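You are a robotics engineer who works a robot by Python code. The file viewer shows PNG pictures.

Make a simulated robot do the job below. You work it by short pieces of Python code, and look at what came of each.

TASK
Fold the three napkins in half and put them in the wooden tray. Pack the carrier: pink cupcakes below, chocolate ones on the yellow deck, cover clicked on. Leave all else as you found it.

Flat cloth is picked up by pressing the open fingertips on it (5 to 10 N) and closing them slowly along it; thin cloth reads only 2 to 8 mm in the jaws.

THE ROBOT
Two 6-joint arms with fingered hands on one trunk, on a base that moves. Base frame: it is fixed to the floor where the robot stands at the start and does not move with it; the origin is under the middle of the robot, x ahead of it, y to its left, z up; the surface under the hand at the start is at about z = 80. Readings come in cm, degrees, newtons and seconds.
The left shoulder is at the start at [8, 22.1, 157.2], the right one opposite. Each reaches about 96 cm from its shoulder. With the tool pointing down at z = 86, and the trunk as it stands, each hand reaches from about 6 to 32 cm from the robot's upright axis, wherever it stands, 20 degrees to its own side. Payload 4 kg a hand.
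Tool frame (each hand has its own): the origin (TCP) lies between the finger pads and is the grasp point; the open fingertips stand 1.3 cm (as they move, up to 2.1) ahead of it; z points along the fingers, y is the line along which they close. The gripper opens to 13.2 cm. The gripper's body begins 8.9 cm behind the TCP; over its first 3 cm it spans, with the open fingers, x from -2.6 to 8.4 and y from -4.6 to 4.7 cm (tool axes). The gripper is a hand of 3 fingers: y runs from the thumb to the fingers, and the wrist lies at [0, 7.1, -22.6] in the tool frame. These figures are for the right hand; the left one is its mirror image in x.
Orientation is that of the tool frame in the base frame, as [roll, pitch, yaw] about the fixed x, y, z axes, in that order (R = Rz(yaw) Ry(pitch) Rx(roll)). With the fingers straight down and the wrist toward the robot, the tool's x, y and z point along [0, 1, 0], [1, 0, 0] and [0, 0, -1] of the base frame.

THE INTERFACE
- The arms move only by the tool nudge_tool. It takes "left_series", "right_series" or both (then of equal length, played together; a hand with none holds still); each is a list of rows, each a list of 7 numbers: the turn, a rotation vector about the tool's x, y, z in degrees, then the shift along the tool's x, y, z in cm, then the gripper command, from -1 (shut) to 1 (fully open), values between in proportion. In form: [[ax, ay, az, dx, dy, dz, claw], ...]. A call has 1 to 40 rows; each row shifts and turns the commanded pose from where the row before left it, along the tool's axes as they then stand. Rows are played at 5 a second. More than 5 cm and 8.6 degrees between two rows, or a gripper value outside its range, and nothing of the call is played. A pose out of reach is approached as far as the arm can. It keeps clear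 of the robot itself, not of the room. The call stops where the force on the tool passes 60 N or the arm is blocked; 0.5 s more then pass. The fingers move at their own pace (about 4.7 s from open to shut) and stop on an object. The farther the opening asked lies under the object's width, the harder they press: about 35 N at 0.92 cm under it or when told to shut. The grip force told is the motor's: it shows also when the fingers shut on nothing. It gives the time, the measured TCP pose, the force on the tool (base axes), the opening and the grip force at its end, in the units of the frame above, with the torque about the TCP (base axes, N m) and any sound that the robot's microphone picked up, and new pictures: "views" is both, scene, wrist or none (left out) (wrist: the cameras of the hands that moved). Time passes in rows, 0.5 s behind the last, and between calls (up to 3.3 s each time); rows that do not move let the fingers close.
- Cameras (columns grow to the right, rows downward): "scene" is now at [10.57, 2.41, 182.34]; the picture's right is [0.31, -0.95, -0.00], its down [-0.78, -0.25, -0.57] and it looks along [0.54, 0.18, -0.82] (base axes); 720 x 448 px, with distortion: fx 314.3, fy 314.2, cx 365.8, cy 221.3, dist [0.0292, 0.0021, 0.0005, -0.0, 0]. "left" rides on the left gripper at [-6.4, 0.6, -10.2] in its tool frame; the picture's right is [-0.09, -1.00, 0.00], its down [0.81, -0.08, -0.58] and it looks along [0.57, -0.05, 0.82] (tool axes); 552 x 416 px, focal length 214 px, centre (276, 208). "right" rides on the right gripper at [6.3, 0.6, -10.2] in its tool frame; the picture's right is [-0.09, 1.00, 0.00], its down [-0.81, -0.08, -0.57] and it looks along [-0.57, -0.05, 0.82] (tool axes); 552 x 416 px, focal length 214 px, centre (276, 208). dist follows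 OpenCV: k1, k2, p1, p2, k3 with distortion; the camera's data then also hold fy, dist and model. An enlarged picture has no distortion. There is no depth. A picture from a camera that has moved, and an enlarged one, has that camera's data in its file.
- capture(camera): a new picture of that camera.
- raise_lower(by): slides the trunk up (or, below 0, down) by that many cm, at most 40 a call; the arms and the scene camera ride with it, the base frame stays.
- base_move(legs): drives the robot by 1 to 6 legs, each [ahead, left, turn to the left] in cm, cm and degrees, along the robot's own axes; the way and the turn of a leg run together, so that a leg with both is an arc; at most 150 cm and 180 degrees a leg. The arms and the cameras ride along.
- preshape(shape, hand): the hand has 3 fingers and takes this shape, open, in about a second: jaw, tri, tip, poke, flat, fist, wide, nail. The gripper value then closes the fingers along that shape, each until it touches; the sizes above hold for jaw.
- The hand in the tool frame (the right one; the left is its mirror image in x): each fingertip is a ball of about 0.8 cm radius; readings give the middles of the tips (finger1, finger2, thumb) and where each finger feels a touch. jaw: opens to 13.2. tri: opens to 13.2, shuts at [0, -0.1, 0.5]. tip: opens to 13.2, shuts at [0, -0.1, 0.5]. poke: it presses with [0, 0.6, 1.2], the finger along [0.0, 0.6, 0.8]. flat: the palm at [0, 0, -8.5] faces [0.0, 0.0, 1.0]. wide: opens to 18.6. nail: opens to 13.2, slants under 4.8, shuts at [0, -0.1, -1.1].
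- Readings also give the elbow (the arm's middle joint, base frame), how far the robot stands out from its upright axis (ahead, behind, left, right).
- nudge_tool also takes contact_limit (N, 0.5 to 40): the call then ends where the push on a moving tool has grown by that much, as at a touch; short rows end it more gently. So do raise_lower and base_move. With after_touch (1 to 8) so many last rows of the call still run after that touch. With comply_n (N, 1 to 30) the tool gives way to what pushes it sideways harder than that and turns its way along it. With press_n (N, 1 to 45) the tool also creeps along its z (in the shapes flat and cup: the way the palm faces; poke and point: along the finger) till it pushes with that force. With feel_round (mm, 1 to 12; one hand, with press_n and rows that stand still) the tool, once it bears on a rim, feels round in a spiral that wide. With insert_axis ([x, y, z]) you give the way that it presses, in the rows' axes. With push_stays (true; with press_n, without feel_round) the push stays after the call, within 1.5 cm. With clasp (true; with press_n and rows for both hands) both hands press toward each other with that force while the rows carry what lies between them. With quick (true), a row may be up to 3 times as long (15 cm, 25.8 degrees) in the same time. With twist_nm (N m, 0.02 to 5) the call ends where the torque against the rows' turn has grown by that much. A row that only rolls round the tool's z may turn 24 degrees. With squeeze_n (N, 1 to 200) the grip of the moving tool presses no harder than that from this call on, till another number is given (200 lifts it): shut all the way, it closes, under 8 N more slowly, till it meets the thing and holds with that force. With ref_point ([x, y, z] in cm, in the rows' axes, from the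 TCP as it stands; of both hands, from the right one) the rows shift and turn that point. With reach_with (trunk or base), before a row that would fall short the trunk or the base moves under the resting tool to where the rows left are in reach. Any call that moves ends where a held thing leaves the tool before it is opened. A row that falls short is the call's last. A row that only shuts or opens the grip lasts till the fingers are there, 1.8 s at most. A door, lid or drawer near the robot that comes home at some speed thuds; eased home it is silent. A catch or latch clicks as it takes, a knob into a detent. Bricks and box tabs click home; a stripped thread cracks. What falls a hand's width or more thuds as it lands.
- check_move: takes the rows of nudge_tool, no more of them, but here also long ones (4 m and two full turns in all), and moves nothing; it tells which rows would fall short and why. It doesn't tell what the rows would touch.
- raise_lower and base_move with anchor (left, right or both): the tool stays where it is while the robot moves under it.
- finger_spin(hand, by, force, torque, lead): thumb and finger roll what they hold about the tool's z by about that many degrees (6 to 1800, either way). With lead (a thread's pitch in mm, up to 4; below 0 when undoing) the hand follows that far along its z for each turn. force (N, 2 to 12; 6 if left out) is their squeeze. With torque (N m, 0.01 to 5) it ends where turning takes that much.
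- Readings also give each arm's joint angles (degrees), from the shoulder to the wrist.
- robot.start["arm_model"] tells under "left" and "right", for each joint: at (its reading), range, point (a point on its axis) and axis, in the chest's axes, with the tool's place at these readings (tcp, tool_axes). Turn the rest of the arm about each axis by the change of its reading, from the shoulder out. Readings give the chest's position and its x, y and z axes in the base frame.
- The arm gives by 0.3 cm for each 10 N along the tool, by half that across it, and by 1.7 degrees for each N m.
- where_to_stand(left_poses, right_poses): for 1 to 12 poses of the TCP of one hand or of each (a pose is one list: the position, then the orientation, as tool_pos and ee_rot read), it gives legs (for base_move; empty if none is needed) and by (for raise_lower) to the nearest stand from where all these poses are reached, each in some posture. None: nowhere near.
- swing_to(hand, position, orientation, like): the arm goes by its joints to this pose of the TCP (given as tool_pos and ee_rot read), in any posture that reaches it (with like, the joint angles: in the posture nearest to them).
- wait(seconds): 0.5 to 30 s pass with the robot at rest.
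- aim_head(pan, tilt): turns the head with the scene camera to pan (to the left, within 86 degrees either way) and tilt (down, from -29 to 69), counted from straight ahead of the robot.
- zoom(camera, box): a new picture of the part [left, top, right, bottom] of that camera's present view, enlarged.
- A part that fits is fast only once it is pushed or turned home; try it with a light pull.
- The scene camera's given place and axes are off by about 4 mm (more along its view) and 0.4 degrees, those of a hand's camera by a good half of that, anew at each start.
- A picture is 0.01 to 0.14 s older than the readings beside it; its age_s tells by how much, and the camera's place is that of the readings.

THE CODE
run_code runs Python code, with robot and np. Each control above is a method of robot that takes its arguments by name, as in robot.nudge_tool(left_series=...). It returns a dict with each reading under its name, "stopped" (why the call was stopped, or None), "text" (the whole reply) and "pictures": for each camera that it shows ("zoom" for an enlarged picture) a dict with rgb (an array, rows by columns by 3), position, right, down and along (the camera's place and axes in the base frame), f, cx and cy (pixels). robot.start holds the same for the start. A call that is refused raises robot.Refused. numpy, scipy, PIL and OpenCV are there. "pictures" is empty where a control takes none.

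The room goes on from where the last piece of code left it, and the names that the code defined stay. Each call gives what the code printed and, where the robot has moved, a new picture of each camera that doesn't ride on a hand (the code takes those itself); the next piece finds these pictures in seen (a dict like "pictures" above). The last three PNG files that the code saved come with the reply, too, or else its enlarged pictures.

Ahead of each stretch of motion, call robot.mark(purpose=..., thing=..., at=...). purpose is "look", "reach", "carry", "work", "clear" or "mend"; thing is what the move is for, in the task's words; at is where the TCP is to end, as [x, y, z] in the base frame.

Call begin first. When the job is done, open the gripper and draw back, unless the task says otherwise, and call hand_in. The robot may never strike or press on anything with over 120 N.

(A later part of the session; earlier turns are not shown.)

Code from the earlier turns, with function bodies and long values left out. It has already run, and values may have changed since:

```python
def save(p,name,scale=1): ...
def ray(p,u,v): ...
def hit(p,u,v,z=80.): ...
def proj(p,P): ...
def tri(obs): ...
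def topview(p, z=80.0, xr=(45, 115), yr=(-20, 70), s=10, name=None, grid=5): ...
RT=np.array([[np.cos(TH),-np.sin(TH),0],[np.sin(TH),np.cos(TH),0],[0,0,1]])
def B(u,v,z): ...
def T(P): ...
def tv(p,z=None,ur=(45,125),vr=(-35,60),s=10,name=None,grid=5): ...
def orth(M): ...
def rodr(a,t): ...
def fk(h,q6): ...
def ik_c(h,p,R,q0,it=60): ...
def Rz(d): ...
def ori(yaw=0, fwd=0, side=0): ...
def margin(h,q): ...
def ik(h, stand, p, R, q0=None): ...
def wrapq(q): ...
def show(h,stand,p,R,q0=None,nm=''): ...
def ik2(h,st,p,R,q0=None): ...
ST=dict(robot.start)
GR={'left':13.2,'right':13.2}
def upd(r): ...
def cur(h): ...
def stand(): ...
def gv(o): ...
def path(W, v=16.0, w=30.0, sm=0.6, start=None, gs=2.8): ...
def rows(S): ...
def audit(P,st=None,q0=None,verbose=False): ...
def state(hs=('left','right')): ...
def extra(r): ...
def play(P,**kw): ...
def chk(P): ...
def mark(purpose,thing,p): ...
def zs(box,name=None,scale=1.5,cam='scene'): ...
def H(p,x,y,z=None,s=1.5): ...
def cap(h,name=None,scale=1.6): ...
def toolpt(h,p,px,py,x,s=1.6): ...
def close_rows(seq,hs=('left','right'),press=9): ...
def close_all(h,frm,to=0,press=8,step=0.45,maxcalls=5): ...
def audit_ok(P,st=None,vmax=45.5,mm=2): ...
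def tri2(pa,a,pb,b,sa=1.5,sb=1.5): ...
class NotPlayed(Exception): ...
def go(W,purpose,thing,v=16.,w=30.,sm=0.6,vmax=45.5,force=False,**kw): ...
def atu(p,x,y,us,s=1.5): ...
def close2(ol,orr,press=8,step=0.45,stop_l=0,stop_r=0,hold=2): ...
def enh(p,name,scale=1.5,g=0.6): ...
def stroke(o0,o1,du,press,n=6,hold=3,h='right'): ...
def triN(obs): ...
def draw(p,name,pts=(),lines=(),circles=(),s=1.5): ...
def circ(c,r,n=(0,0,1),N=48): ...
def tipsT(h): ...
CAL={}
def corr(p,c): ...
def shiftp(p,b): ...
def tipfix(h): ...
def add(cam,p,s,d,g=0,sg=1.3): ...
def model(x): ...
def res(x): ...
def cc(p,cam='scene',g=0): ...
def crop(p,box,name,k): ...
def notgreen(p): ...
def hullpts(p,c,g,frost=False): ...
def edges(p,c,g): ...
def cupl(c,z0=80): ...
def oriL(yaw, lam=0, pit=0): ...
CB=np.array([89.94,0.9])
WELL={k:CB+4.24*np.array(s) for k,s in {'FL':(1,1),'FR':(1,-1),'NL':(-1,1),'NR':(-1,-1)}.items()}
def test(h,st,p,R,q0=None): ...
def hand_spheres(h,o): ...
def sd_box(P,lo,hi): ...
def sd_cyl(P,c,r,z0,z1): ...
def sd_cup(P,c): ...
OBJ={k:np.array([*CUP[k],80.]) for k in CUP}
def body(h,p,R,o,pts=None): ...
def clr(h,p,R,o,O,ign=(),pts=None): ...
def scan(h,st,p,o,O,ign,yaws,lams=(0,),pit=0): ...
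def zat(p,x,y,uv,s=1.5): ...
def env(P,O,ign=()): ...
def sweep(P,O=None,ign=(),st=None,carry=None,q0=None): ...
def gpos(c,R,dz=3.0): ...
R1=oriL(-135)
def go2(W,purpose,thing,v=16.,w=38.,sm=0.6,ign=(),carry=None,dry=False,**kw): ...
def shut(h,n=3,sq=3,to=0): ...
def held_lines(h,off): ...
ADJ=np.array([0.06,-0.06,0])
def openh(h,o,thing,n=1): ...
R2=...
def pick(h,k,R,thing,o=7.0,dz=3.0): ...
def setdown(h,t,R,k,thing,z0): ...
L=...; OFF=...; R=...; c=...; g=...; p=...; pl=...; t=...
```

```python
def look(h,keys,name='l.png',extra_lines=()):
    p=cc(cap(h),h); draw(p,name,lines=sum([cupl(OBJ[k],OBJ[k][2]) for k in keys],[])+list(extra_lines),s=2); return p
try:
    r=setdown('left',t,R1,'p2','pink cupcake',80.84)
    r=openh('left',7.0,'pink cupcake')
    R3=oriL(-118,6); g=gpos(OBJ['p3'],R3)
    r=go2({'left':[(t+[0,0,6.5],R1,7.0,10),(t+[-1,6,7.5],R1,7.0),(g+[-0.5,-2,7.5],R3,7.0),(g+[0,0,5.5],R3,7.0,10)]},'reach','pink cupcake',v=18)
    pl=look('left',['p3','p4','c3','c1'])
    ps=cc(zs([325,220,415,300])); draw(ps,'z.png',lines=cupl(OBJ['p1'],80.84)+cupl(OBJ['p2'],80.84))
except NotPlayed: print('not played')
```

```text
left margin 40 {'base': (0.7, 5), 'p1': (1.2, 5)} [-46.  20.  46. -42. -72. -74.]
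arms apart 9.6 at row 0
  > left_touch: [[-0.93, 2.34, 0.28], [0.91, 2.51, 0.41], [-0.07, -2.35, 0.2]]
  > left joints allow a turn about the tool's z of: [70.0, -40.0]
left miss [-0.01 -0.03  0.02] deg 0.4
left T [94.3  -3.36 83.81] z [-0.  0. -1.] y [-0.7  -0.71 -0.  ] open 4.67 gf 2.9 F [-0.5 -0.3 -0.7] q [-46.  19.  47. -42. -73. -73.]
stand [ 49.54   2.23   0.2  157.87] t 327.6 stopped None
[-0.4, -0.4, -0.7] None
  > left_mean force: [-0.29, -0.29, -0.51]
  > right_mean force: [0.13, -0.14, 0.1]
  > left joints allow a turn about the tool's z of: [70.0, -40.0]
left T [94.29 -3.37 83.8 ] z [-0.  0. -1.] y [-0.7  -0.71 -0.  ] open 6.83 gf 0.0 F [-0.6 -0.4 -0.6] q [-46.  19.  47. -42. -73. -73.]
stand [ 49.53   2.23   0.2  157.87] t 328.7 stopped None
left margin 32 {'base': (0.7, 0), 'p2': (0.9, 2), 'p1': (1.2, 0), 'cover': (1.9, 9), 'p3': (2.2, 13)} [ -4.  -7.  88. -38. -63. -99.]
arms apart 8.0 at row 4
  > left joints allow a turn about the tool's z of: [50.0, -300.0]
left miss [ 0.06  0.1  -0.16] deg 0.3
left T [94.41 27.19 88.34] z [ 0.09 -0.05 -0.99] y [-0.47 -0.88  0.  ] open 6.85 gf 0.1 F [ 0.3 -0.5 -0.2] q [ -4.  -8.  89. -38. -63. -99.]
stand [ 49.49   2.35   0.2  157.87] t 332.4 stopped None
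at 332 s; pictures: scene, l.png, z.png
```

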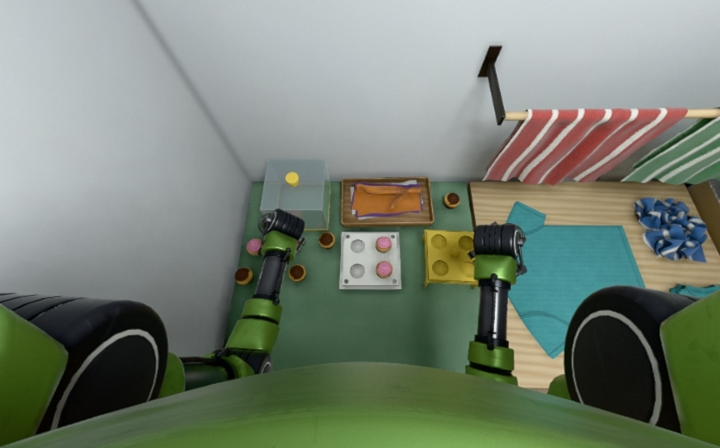

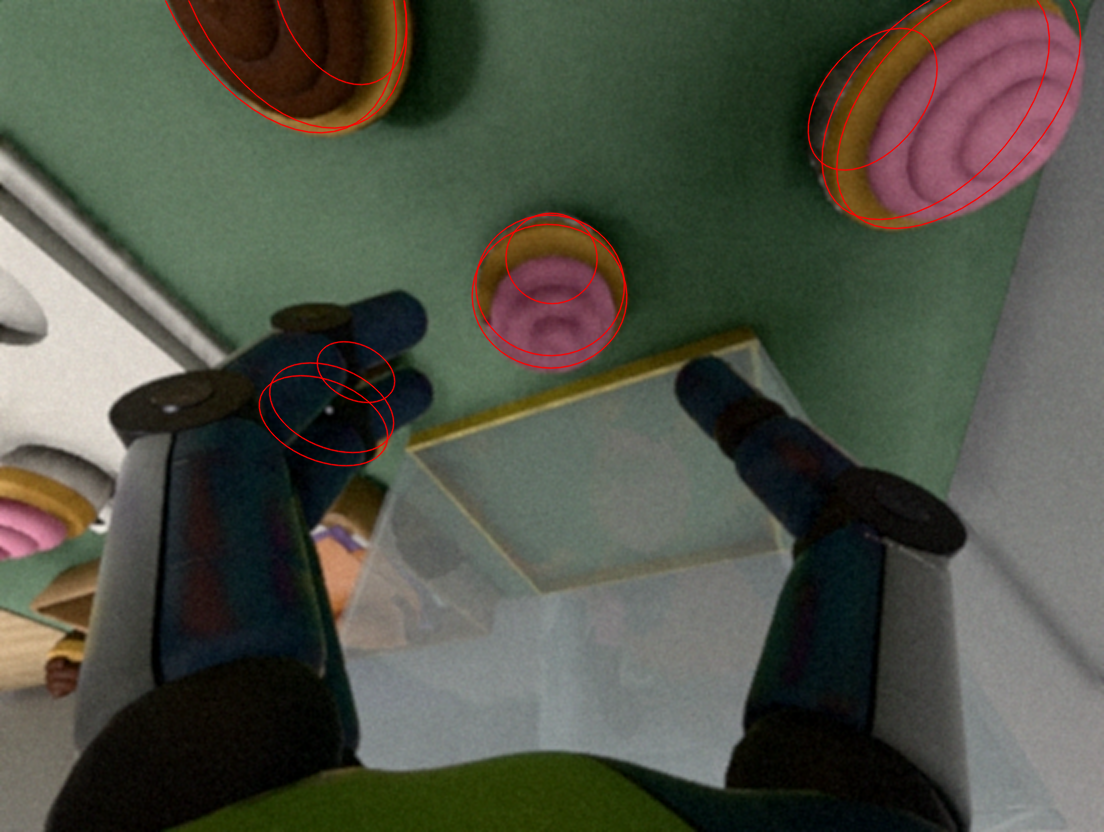

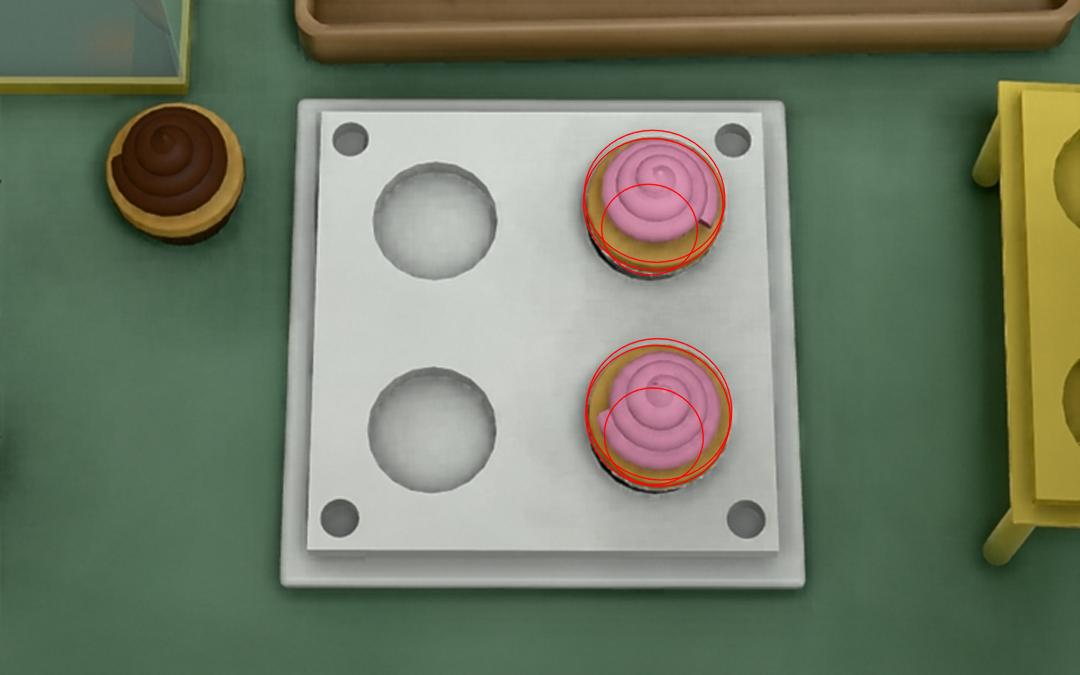

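```python
def gpos(c,R,dz=3.0): return np.array([c[0],c[1],c[2]+dz])-(0.1*R[:,1]+0.45*R[:,2])*[1,1,0]
def setdown(h,t,R,k,thing,z0):
    r=go2({h:[(t+[0,0,-0.1],R,0,2.5)]},'carry',thing,ign=(k,),carry=(h,),sm=0.2,contact_limit=3.5)
    print(ST[h+'_force'],r['stopped']); OBJ[k]=np.r_[(t+0.1*R[:,1]+0.45*R[:,2])[:2],z0]
    if abs(cur(h)[0][2]-t[2])>0.3: print('HEIGHT ODD'); raise NotPlayed()
    return r
try:
    g=pick('left','p3',R3,'pink cupcake')
    Rp=oriL(-135,6); t=gpos((*WELL['FL'],80.84),Rp)+ADJ
    r=go2({'left':[(g+[-0.3,0,6],R3,0,10),(g+[-1.2,-2,8.8],R3,0),((93.2,12,91.8),oriL(-122,6),0),(t+[0,0.3,6.5],Rp,0),(t+[0,0,1.4],Rp,0,8)]},'carry','pink cupcake',v=17,ign=('p3',),carry=('left',))
    pl=cc(cap('left'),'left'); draw(pl,'l0.png',lines=[circ((*WELL[k],81.75),2.5) for k in WELL],s=2)
    r=setdown('left',t,Rp,'p3','pink cupcake',80.84)
    r=openh('left',7.0,'pink cupcake')
    R4_=oriL(-120,3); g=gpos(OBJ['p4'],R4_)
    r=go2({'left':[(t+[0,0,6.5],Rp,7.0,10),(t+[-2,6,7.5],oriL(-128,6),7.0),(g+[-1,-3,7],R4_,7.0),(g+[0,0,5.5],R4_,7.0,10)]},'reach','pink cupcake',v=18)
    pl=look('left',['p4','c2','c3'])
    ps=cc(zs([325,220,415,300])); draw(ps,'z.png')
except NotPlayed: print('not played')
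```

```text
left margin 52 {'table': (1.6, 7), 'cover': (2.3, 1), 'c1': (2.4, 7)} [ -5.  -4.  75. -42. -56. -92.]
arms apart 27.5 at row 0
  > left joints allow a turn about the tool's z of: [40.0, -290.0]
left miss [0.01 0.02 0.03] deg 0.4
left T [94.32 27.13 83.03] z [ 0.09 -0.06 -0.99] y [-0.47 -0.88  0.01] open 6.85 gf 0.0 F [ 0.6 -0.1  0.1] q [ -4.  -5.  76. -42. -56. -92.]
stand [ 49.5    2.35   0.2  157.87] t 334.1 stopped None
  > left_mean force: [0.78, -0.25, 0.41]
  > left_touch: [[-0.87, 2.4, 0.31], [0.89, 2.57, 0.48], [-0.04, -2.53, 0.26]]
  > right_mean force: [0.05, -0.15, 0.12]
  > left joints allow a turn about the tool's z of: [40.0, -290.0]
left T [94.33 27.13 83.04] z [ 0.09 -0.05 -0.99] y [-0.47 -0.88  0.  ] open 4.7 gf 3.1 F [ 0.5 -0.8  0.7] q [ -4.  -5.  76. -42. -56. -92.]
stand [ 49.49   2.35   0.2  157.87] t 335.9 stopped None
[[-1.21, 3.13, 0.52], [1.16, 3.26, 0.53], [0.04, -3.16, 0.4]]
left margin 36 {'table': (1.7, 0), 'p2': (1.8, 17), '*c3': (2.0, 9), 'base': (2.0, 17)} [-37.   4.  70. -42. -68. -82.]
arms apart 15.9 at row 13
  > left_touch: [[-0.96, 2.38, 0.39], [0.88, 2.55, 0.38], [-0.07, -2.35, 0.31]]
  > left joints allow a turn about the tool's z of: [60.0, -280.0]
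left miss [ 0.11 -0.05 -0.09] deg 0.5
left T [94.38  5.13 85.15] z [ 0.07 -0.07 -0.99] y [-0.7  -0.71 -0.  ] open 4.58 gf 3.4 F [ 0.7 -0.8 -0.7] q [-37.   4.  70. -43. -68. -82.]
stand [ 49.52   2.28   0.2  157.87] t 339.7 stopped None
left margin 47 {'base': (0.5, 4), 'p2': (1.4, 4), 'table': (2.3, 4)} [-37.   5.  66. -43. -65. -80.]
arms apart 17.2 at row 0
  > left_touch: [[-0.84, 2.47, 0.36], [0.82, 2.56, 0.45], [0.06, -2.33, 0.19]]
  > left joints allow a turn about the tool's z of: [60.0, -280.0]
left miss [0.01 0.   0.02] deg 0.3
left T [94.29  5.18 83.76] z [ 0.07 -0.07 -0.99] y [-0.7  -0.71  0.  ] open 4.58 gf 2.5 F [ 0.3 -0.3  0.9] q [-37.   4.  67. -43. -66. -80.]
stand [ 49.5    2.28   0.2  157.87] t 340.9 stopped None
[0.4, -0.2, 0.9] None
  > left_mean force: [0.24, -0.11, 0.47]
  > right_mean force: [0.03, -0.13, 0.13]
  > left joints allow a turn about the tool's z of: [60.0, -280.0]
left T [94.3   5.18 83.72] z [ 0.07 -0.07 -0.99] y [-0.7  -0.71  0.  ] open 6.85 gf 0.1 F [ 0.1 -0.   0.1] q [-37.   4.  67. -43. -66. -80.]
stand [ 49.51   2.28   0.2  157.87] t 342.0 stopped None
left margin 39 {'base': (0.5, 0), 'p3': (0.9, 2), 'p2': (1.3, 0), 'wall': (1.6, 17), 'p4': (1.7, 14), 'table': (2.3, 0)} [  16.   -5.   86.  -32.  -53. -122.]
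arms apart 16.0 at row 4
  > left joints allow a turn about the tool's z of: [30.0, -320.0]
left miss [-0.03  0.05 -0.15] deg 0.4
left T [93.57 39.11 88.35] z [ 0.05 -0.03 -1.  ] y [-0.5  -0.86 -0.  ] open 6.9 gf 0.1 F [ 0.5 -0.3 -0.7] q [  16.   -6.   87.  -31.  -52. -122.]
stand [ 49.5    2.38   0.2  157.87] t 345.8 stopped None
at 346 s; pictures: scene, l0.png, l.png, z.png
```

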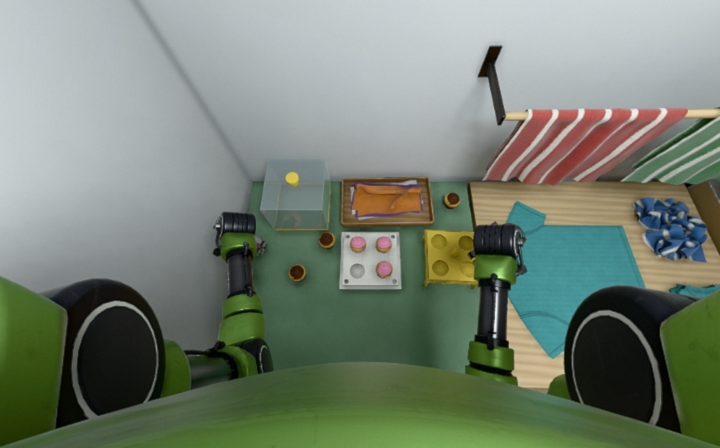

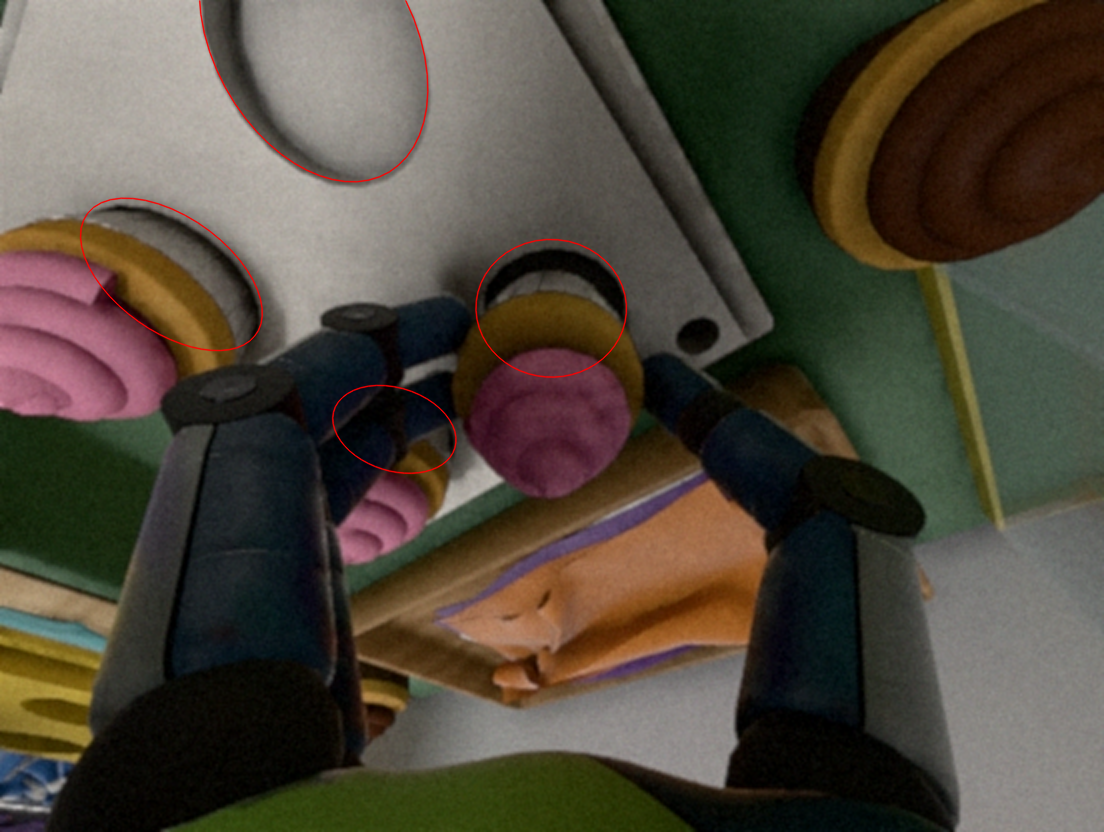

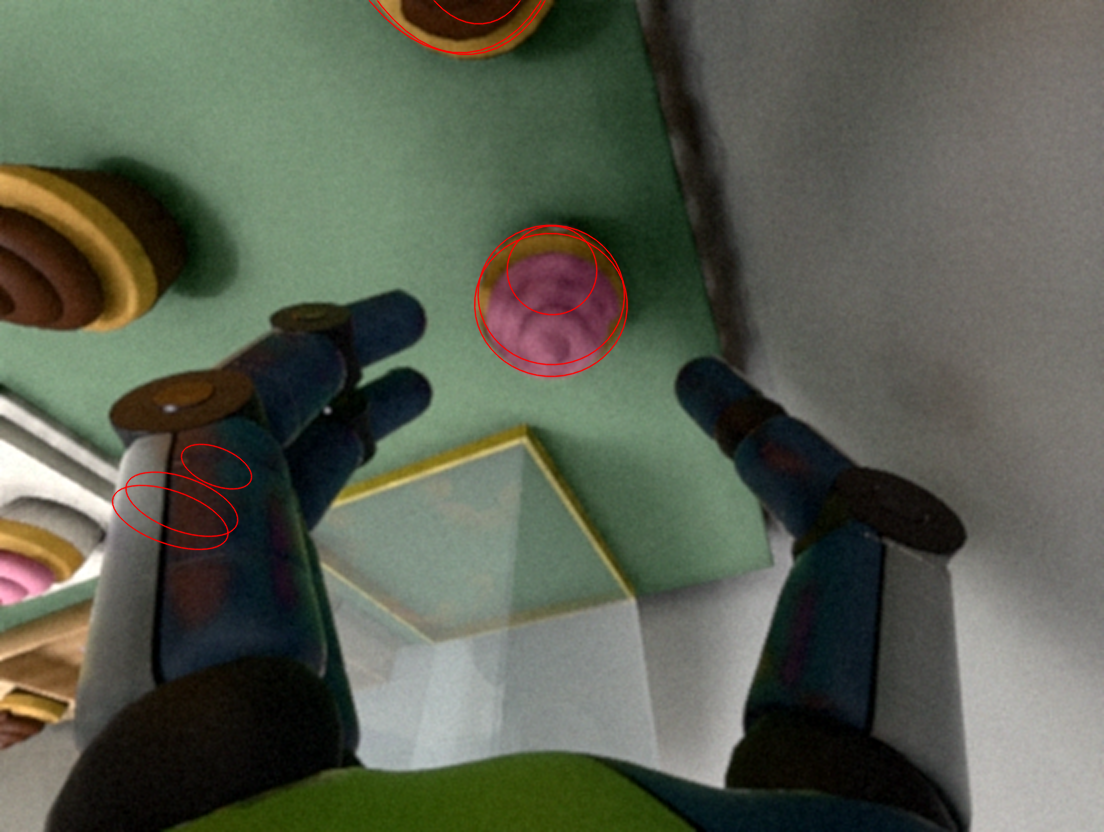

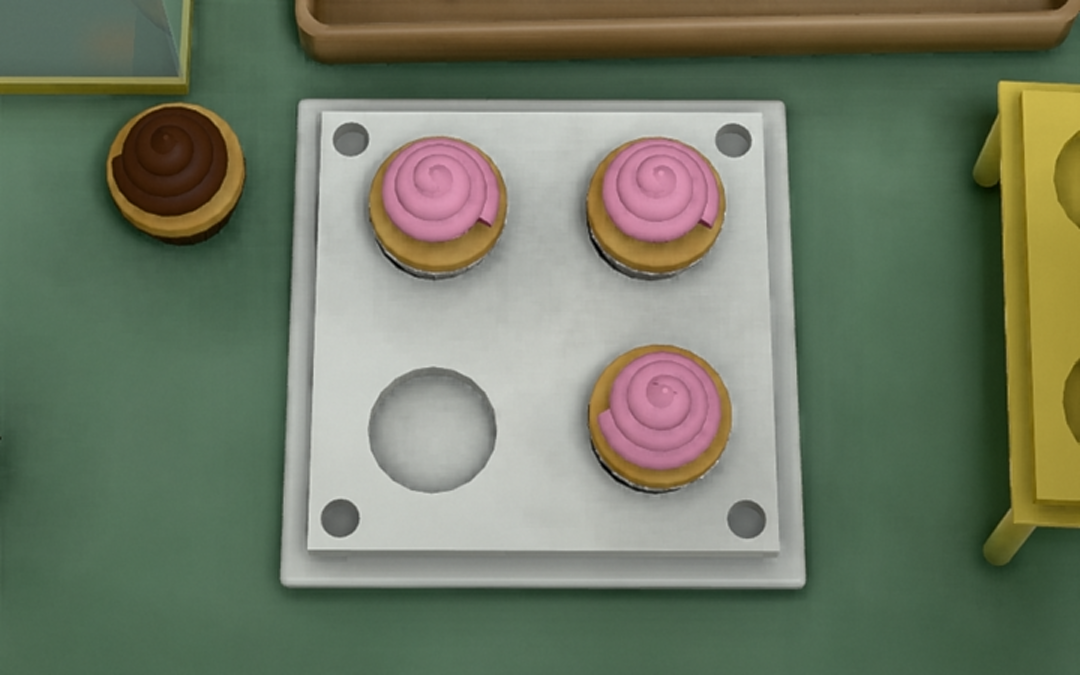

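```python
try:
    g=pick('left','p4',R4_,'pink cupcake')
    Rp=oriL(-135,3); t=gpos((*WELL['NL'],80.84),Rp)+ADJ
    r=go2({'left':[(g+[-0.2,-0.3,5],R4_,0,10),(g+[-1.5,-4,8.8],R4_,0),((86.5,12,91.8),oriL(-131,3),0),(t+[0,0.2,6.3],Rp,0),(t+[0,0,1.4],Rp,0,8)]},'carry','pink cupcake',v=17,ign=('p4',),carry=('left',))
    pl=cc(cap('left'),'left'); draw(pl,'l0.png',lines=[circ((*WELL[k],81.75),2.5) for k in WELL],s=2)
    r=setdown('left',t,Rp,'p4','pink cupcake',80.84)
    r=openh('left',6.8,'pink cupcake')
except NotPlayed: print('not played')
print('c3'); scan('left',stand(),OBJ['c3']+[0,0,3.0],6.8,OBJ,('c3','table'),(-75,-90,-100,-110,-120),(8,12,16))
O2=dict(OBJ); O2['deck']=np.array([*CB,80.84])
for k in WELL:
    print('d'+k); scan('left',stand(),(*WELL[k],92.25),6.8,O2,(),(-85,-90,-95,-120,-135,-150),(0,12,16))
```

```text
left margin 50 {'wall': (1.6, 3), 'table': (1.7, 7)} [  16.   -2.   73.  -37.  -45. -114.]
arms apart 27.7 at row 0
  > left joints allow a turn about the tool's z of: [30.0, -320.0]
left miss [0.04 0.02 0.06] deg 0.5
left T [93.64 39.09 83.06] z [ 0.04 -0.03 -1.  ] y [-0.5  -0.87  0.01] open 6.9 gf 0.0 F [ 0.1 -0.3 -0.2] q [  16.   -3.   74.  -36.  -45. -115.]
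stand [ 49.5    2.38   0.2  157.87] t 347.6 stopped None
  > left_mean force: [-0.05, -0.23, 0.12]
  > left_touch: [[-0.92, 2.55, 0.32], [0.9, 2.59, 0.34], [-0.01, -2.48, 0.41]]
  > right_mean force: [0.01, -0.17, 0.21]
  > left joints allow a turn about the tool's z of: [30.0, -320.0]
left T [93.64 39.09 83.07] z [ 0.04 -0.03 -1.  ] y [-0.5  -0.87  0.  ] open 4.78 gf 2.8 F [ 0.  -0.3  0.5] q [  16.   -3.   74.  -36.  -45. -115.]
stand [ 49.5    2.38   0.2  157.87] t 349.4 stopped None
[[-1.22, 3.19, 0.48], [1.18, 3.23, 0.55], [0.0, -3.15, 0.46]]
left margin 33 {'p1': (1.7, 20), 'table': (1.8, 0), 'wall': (1.9, 0), 'base': (2.1, 20)} [-46.  -5.  80. -41. -77. -78.]
arms apart 14.3 at row 16
  > left_touch: [[-0.85, 2.48, 0.37], [0.96, 2.62, 0.28], [0.01, -2.34, 0.46]]
  > left joints allow a turn about the tool's z of: [70.0, -270.0]
left miss [-0.14 -0.05 -0.16] deg 0.3
left T [85.67  5.12 85.08] z [ 0.04 -0.04 -1.  ] y [-0.71 -0.71 -0.  ] open 4.72 gf 3.1 F [ 0.5 -0.6  0.2] q [-46.  -5.  80. -42. -77. -77.]
stand [ 49.47   2.29   0.2  157.87] t 354.1 stopped None
left margin 38 {'base': (0.6, 4), 'p1': (1.3, 4), 'table': (2.4, 4), 'p3': (2.4, 4)} [-46.  -4.  76. -42. -75. -76.]
arms apart 15.8 at row 0
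  > left_touch: [[-0.88, 2.4, 0.42], [1.01, 2.61, 0.3], [-0.01, -2.45, 0.3]]
  > left joints allow a turn about the tool's z of: [70.0, -270.0]
left miss [ 0.02 -0.02  0.04] deg 0.3
left T [85.84  5.15 83.78] z [ 0.04 -0.04 -1.  ] y [-0.71 -0.7  -0.  ] open 4.72 gf 2.3 F [ 0.4 -0.3  0.9] q [-46.  -4.  77. -42. -75. -76.]
stand [ 49.46   2.3    0.2  157.87] t 355.7 stopped None
[0.5, -0.1, 0.9] None
  > left_mean force: [0.43, -0.62, 0.45]
  > right_mean force: [0.06, -0.17, 0.12]
  > left joints allow a turn about the tool's z of: [70.0, -270.0]
left T [85.82  5.22 83.63] z [ 0.04 -0.04 -1.  ] y [-0.71 -0.7  -0.  ] open 6.7 gf 0.1 F [ 0.2 -0.6  0.1] q [-46.  -4.  77. -42. -75. -76.]
stand [ 49.47   2.29   0.2  157.87] t 357.0 stopped None
c3
  lam  8 |-75 m25 0.5bas |-90 m32 0.6bas |-100 m38 0.7bas |-110 m44 0.6bas |-120 m51 0.7bas
  lam 12 |-75 m26 0.5bas |-90 m34 0.6bas |-100 m40 0.7bas |-110 m47 0.7bas |-120 m54 0.8bas
  lam 16 |-75 m27 0.5bas |-90 m35 0.5bas |-100 m42 0.7bas |-110 m50 0.7bas |-120 m58 0.8bas
dFL
  lam  0 |-85 m6 0.9dec |-90 m8 0.9dec |-95 m11 0.9pos |-120 m24 -1.3pos |-135 m33 -0.6pos |-150 m43 -1.3pos
  lam 12 |-85 m10 0.7dec |-90 m13 0.7dec |-95 m16 0.3pos |-120 m32 -1.6pos |-135 m43 -1.1pos |-150 m54 -1.1pos
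  lam 16 |-85 m11 0.6dec |-90 m14 0.6pos |-95 m17 0.1pos |-120 m35 -1.5pos |-135 m47 -1.1pos |-150 m54 -1.0pos
dFR
  lam  0 |-85 m7 0.9dec |-90 m8 0.9dec |-95 m10 0.9dec |-120 m21 0.9dec |-135 m30 0.9dec |-150 m39 0.9dec
  lam 12 |-85 m9 0.7dec |-90 m11 0.7dec |-95 m13 0.7dec |-120 m27 0.7dec |-135 m38 0.7dec |-150 m48 0.7dec
  lam 16 |-85 m10 0.6dec |-90 m12 0.6dec |-95 m14 0.6dec |-120 m30 0.6dec |-135 m41 0.6dec |-150 m52 0.6dec
dNL
  lam  0 |-85 m0 0.9pos |-90 m2 0.9dec |-95 m4 0.9dec |-120 m18 0.9dec |-135 m27 0.9dec |-150 m37 0.9dec
  lam 12 |-85 m4 0.7dec |-90 m6 0.7dec |-95 m9 0.7dec |-120 m26 0.7dec |-135 m37 0.7dec |-150 m46 0.7dec
  lam 16 |-85 m5 0.6dec |-90 m8 0.6dec |-95 m11 0.6dec |-120 m28 0.6dec |-135 m41 0.6dec |-150 m45 0.6dec
dNR
  lam  0 |-85 m-1 0.9dec |-90 m0 0.9dec |-95 m2 0.9dec |-120 m14 -0.3pos |-135 m22 -1.3pos |-150 m31 -0.3pos
  lam 12 |-85 m1 0.7dec |-90 m3 0.7dec |-95 m6 0.7dec |-120 m20 0.0pos |-135 m30 -1.3pos |-150 m41 -0.9pos
  lam 16 |-85 m2 0.6dec |-90 m4 0.6dec |-95 m7 0.6dec |-120 m22 0.1pos |-135 m33 -1.2pos |-150 m45 -1.0pos
at 357 s; pictures: scene, l0.png
```

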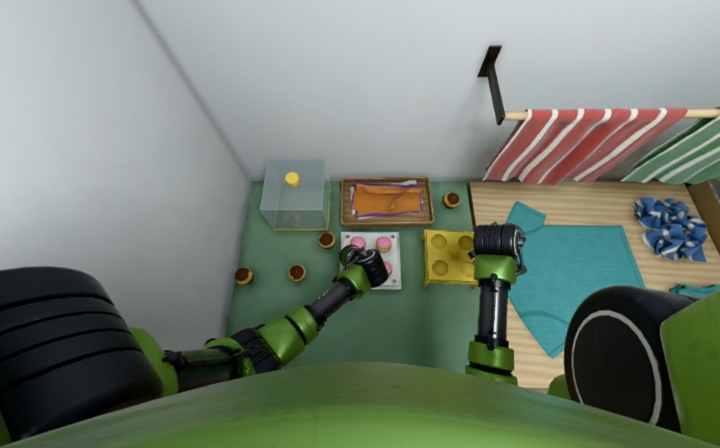

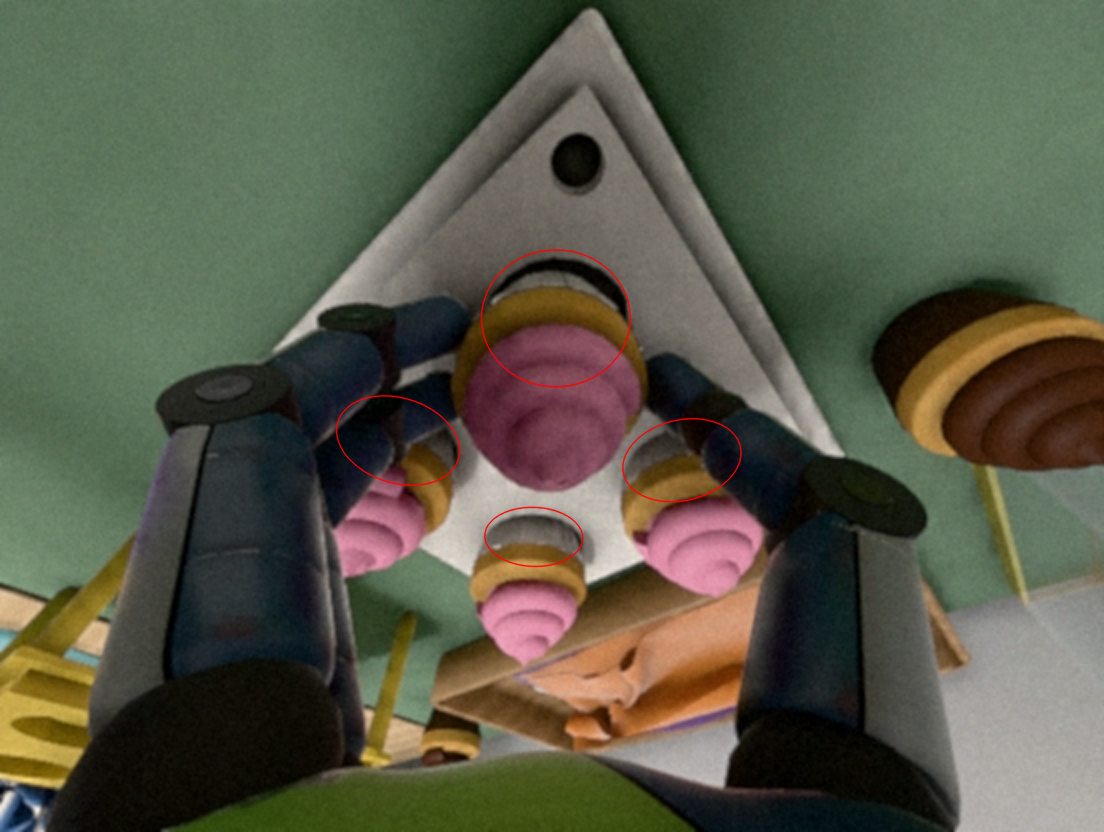

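```python
for p in [(88.8,-24.5,92.5),(88.8,-24.5,102),(89.9,-10,102),(89.9,0.9,102),(89.9,0.9,93.3)]:
    print('deck',p); scan('right',stand(),p,3,OBJ,('post',),(110,120,130,140,150),(0,-8))
print('c4'); scan('right',stand(),OBJ['c4']+[0,0,3.0],6.8,OBJ,('c4','table'),(45,60,90,120,130,140,150),(0,-8,-16))
for p in [(*WELL['NR'],92.25),(*WELL['NR'],100)]: print('dNR'); scan('right',stand(),p,6.8,O2,(),(120,135,150),(0,-8,-16))
pr=cc(cap('right'),'right')
def deckl(c,yw,z):
    R=Rz(yw); f=lambda a,b,zz: np.array([c[0],c[1],0])+R@np.array([a,b,0])+[0,0,zz]
    return [circ(f(a,b,z),2.5) for a in(-4.24,4.24) for b in(-4.24,4.24)]+[circ(f(0,0,z),0.85),circ(f(0,0,z+5),0.85)]+[np.array([f(a*7.75,b*7.75,z) for a,b in[(1,1),(1,-1),(-1,-1),(-1,1),(1,1)]])]+[np.array([f(a,b,z-1.2),f(a,b,z-9.2)]) for a in(-7.7,7.7) for b in(-7.7,7.7)]
draw(pr,'r.png',lines=deckl((88.8,-24.5),-2.75,89.2),s=2);
```

```text
deck (88.8, -24.5, 92.5)
  lam  0 |110 m37 2.0dec |120 m44 2.0dec |130 m44 2.0dec |140 m41 2.0dec |150 m28 2.0dec
  lam -8 |110 m44 1.9dec |120 m43 1.9dec |130 m42 1.9dec |140 m38 1.9dec |150 m20 1.9dec
deck (88.8, -24.5, 102)
  lam  0 |110 m25 11.5dec |120 m29 11.5dec |130 m28 11.5dec |140 m27 11.5dec |150 m22 11.5dec
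  lam -8 |110 m27 11.4dec |120 m26 11.4dec |130 m26 11.4dec |140 m25 11.4dec |150 m17 11.4dec
deck (89.9, -10, 102)
  lam  0 |110 m9 12.0dec |120 m15 12.0dec |130 m22 12.1dec |140 m28 12.2dec |150 m32 12.3dec
  lam -8 |110 m15 12.0dec |120 m22 12.0dec |130 m29 12.1dec |140 m30 12.2dec |150 m29 12.3dec
deck (89.9, 0.9, 102)
  lam  0 |110 m1 13.3p4 |120 m7 13.3p4 |130 m13 13.3p4 |140 m19 13.3p4 |150 m26 13.3p4
  lam -8 |110 m6 13.1p4 |120 m12 13.1p4 |130 m19 13.2p4 |140 m26 13.2p4 |150 m33 13.3p4
deck (89.9, 0.9, 93.3)
  lam  0 |110 m13 4.9p4 |120 m18 4.9p4 |130 m24 5.0p4 |140 m31 5.0p4 |150 m37 4.9p4
  lam -8 |110 m17 4.8p4 |120 m23 4.8p4 |130 m30 4.9p4 |140 m37 5.0p4 |150 m44 5.1p4
c4
  lam  0 |45 m-99 0.8bac |60 m-99 0.6tra |90 m-99 0.2tow |120 m-99 0.6tra |130 m10 0.9tra |140 m24 1.2tow |150 m29 0.0tow
  lam -8 |45 m-99 1.0tra |60 m-99 0.4tra |90 m-99 0.2tow |120 m29 0.7tow |130 m32 1.1tra |140 m34 1.2tow |150 m32 -0.2tow
  lam-16 |45 m-99 0.8tra |60 m-99 0.3tra |90 m24 0.2tow |120 m38 0.4tow |130 m39 0.2tow |140 m38 -0.4tow |150 m14 -0.9tow
dNR
  lam  0 |120 m19 0.9dec |135 m29 0.9dec |150 m39 0.9dec
  lam -8 |120 m25 0.8dec |135 m36 0.8dec |150 m45 0.8dec
  lam-16 |120 m31 0.6dec |135 m43 0.6dec |150 m43 0.6dec
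dNR
  lam  0 |120 m9 5.5pos |135 m19 6.3pos |150 m29 6.3pos
  lam -8 |120 m15 5.6pos |135 m26 6.4pos |150 m32 6.3pos
  lam-16 |120 m21 5.7pos |135 m31 6.5pos |150 m29 6.3pos
at 357 s; pictures: r.png
```

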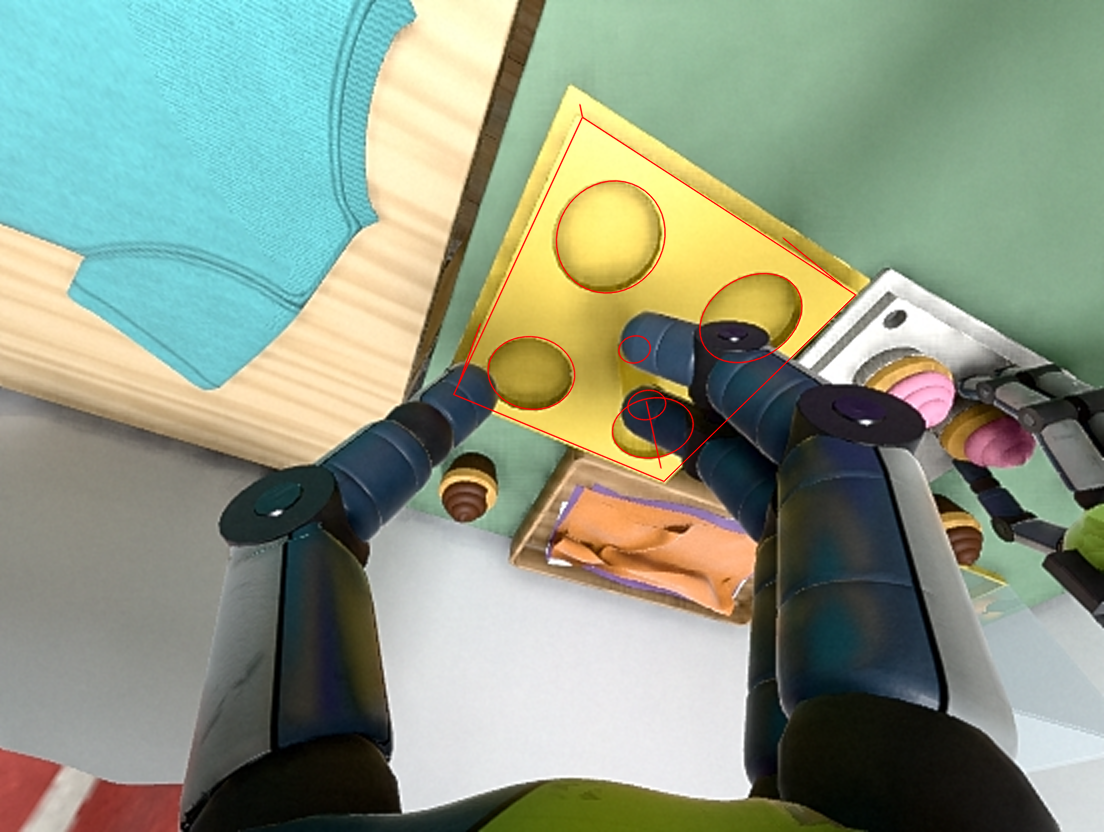

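```python
Rc3=oriL(-105,12); g=gpos(OBJ['c3'],Rc3); Rd=oriL(132.25,0); gd=np.array([88.8,-24.5,92.5])-0.26*Rd[:,1]
p,R=cur('left'); pR,RR=cur('right')
try:
    r=go2({'left':[(p+[0,0,6.7],R,6.8,10),(p+[3,4,7.7],oriL(-122,8),6.8),(g+[-1.2,-0.5,7.5],Rc3,6.8),(g+[0,0,5.5],Rc3,6.8,8)],
           'right':[((87.2,-27.6,99.4),oriL(125,0),3.5),((88,-26,98.8),oriL(129,0),3.5),(gd+[0,0,5.5],Rd,3.5),(gd+[0,0,4.2],Rd,3.5)]},'reach','chocolate cupcake',v=15)
    pl=look('left',['c3','c1','p3'])
    pr=cc(cap('right'),'right'); draw(pr,'r.png',lines=deckl((88.8,-24.5),-2.75,89.2),s=2)
    ps=cc(zs([325,220,415,300])); draw(ps,'z.png')
except NotPlayed: print('not played')
```

```text
left margin 31 {'base': (0.4, 0), 'p4': (0.7, 0), 'p1': (1.3, 0), 'table': (2.3, 0), 'p3': (2.4, 1), 'cover': (2.4, 13)} [-24.  -2.  82. -42. -79. -69.]
right margin 28 {'post': (1.9, 13)} [  -1.  -17.  110.  -31.  -68. -126.]
arms apart 12.5 at row 5
  > left joints allow a turn about the tool's z of: [80.0, -260.0]
  > right joints allow a turn about the tool's z of: [70.0, -30.0]
left miss [ 0.03 -0.    0.04] deg 0.3
right miss [-0.04 -0.02  0.  ] deg 0.4
left T [95.76 15.51 88.54] z [ 0.2  -0.05 -0.98] y [-0.26 -0.97 -0.  ] open 6.72 gf 0.1 F [ 0.1 -0.4 -0.3] q [-24.  -2.  83. -42. -80. -69.]
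right T [ 88.93 -24.71  96.7 ] z [-0.01 -0.   -1.  ] y [-0.67  0.74  0.  ] open 3.35 gf 0.0 F [ 0.  -0.3  0.1] q [  -1.  -17.  111.  -31.  -68. -126.]
stand [ 49.52   2.32   0.2  157.87] t 360.0 stopped None
at 360 s; pictures: scene, l.png, r.png, z.png
```

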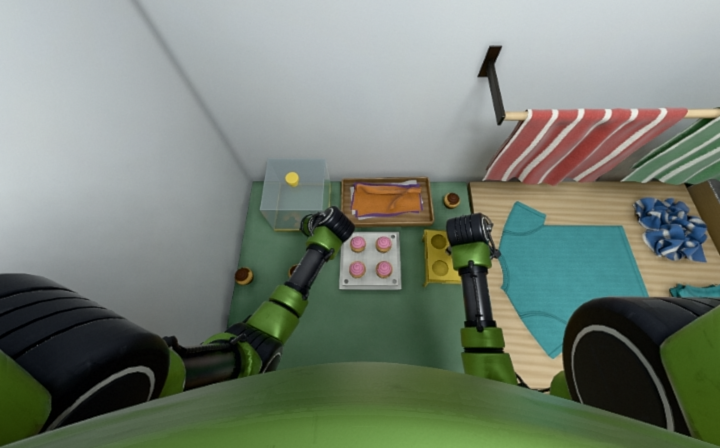

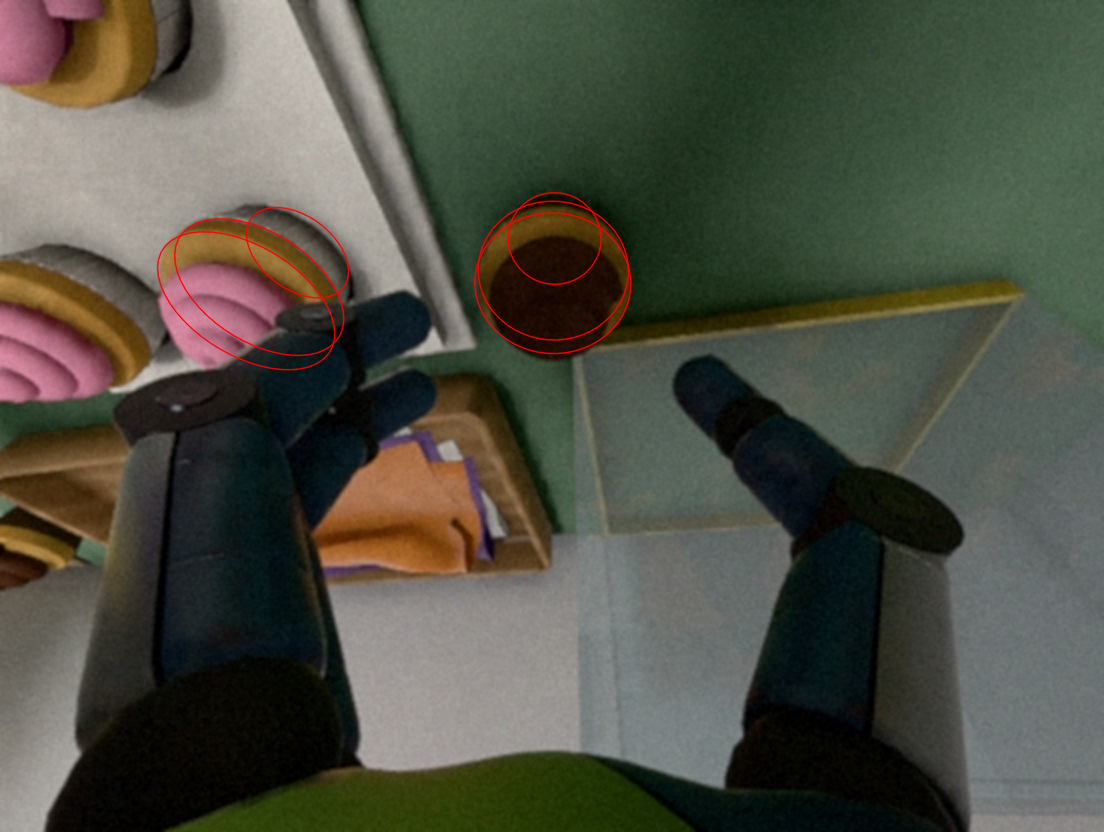

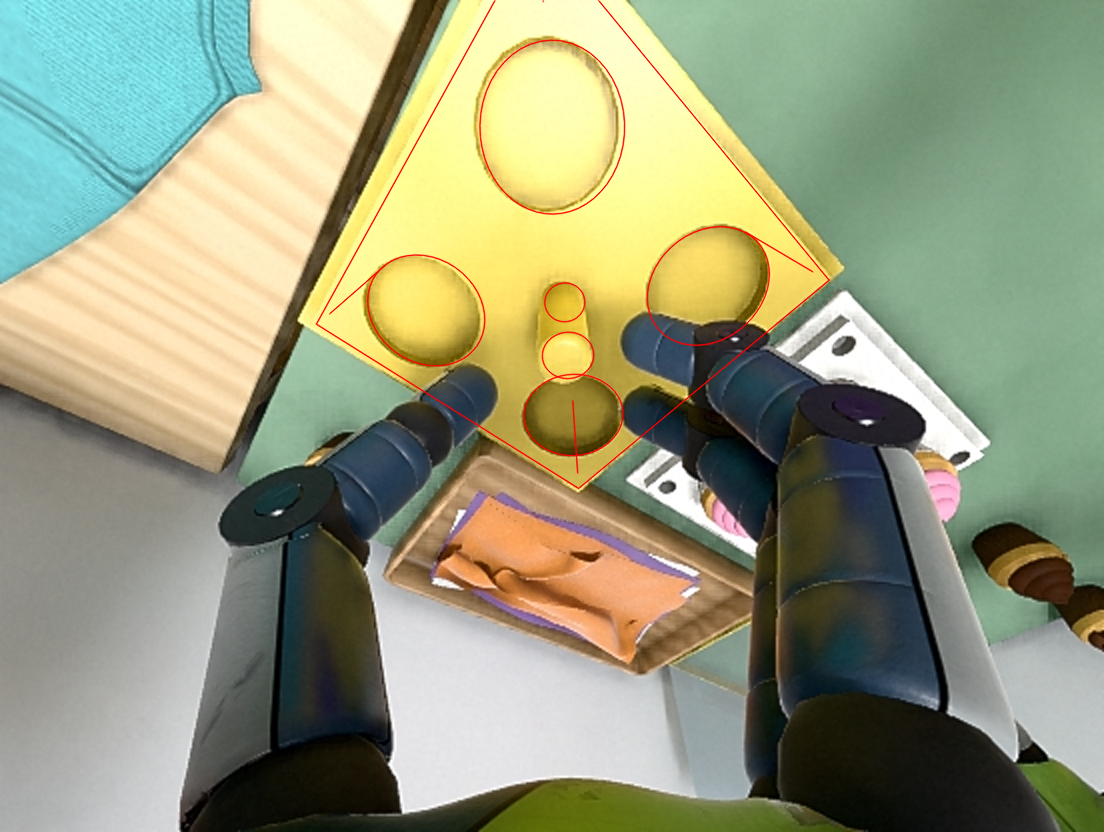

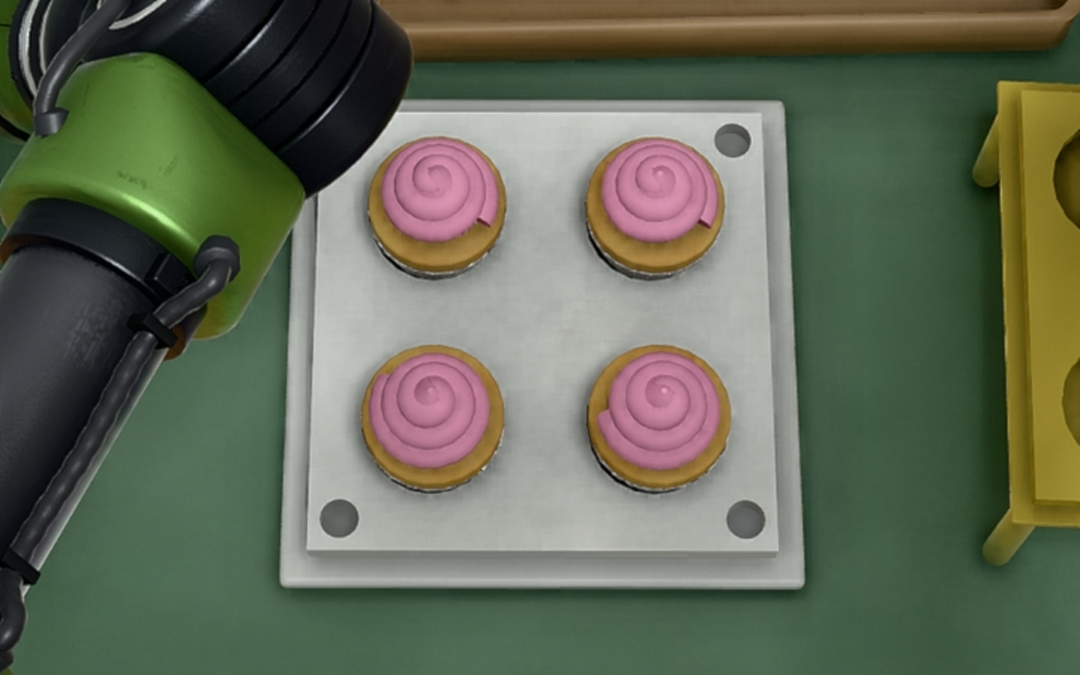

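```python
def campose(h,p,R):
    # predicted hand camera for a tool pose
    pic=cc(CAL[h][0],h); p0,R0=CAL[h][2]; M=RT@R@R0.T@RT.T
    q={'position':B(*p)+M@(np.array(pic['position'])-B(*p0)),'f':214,'cx':276,'cy':208}
    for k in('right','down','along'): q[k]=M@np.array(pic[k])
    return q
HOLE={k:np.r_[CB+7.7*np.array(s),81.8] for k,s in {'FL':(1,1),'FR':(1,-1),'NL':(-1,1),'NR':(-1,-1)}.items()}
for pp in [(92,29,92),(92,29,95),(92,28,98),(93,27,95)]:
    for yw in(-125,-135,-145):
        q=campose('left',pp,oriL(yw,12)); print(pp,yw,[(k,(2*proj(q,B(*HOLE[k]))).round(0).tolist()) for k in('NL','FL')],round(test('left',stand(),pp,oriL(yw,12))[0]))
```

```text
(92, 29, 92) -125 [('NL', [84.0, 254.0]), ('FL', [345.0, 436.0])] 46
(92, 29, 92) -135 [('NL', [154.0, 322.0]), ('FL', [394.0, 457.0])] 44
(92, 29, 92) -145 [('NL', [217.0, 374.0]), ('FL', [442.0, 472.0])] 27
(92, 29, 95) -125 [('NL', [128.0, 227.0]), ('FL', [359.0, 405.0])] 41
(92, 29, 95) -135 [('NL', [187.0, 293.0]), ('FL', [404.0, 427.0])] 40
(92, 29, 95) -145 [('NL', [242.0, 343.0]), ('FL', [449.0, 442.0])] 26
(92, 28, 98) -125 [('NL', [173.0, 194.0]), ('FL', [380.0, 374.0])] 35
(92, 28, 98) -135 [('NL', [221.0, 258.0]), ('FL', [421.0, 394.0])] 35
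(92, 28, 98) -145 [('NL', [268.0, 307.0]), ('FL', [461.0, 409.0])] 27
(93, 27, 95) -125 [('NL', [125.0, 189.0]), ('FL', [367.0, 388.0])] 42
(93, 27, 95) -135 [('NL', [179.0, 260.0]), ('FL', [409.0, 409.0])] 41
(93, 27, 95) -145 [('NL', [232.0, 315.0]), ('FL', [450.0, 424.0])] 31
at 360 s; pictures: none, as the robot has not moved
```

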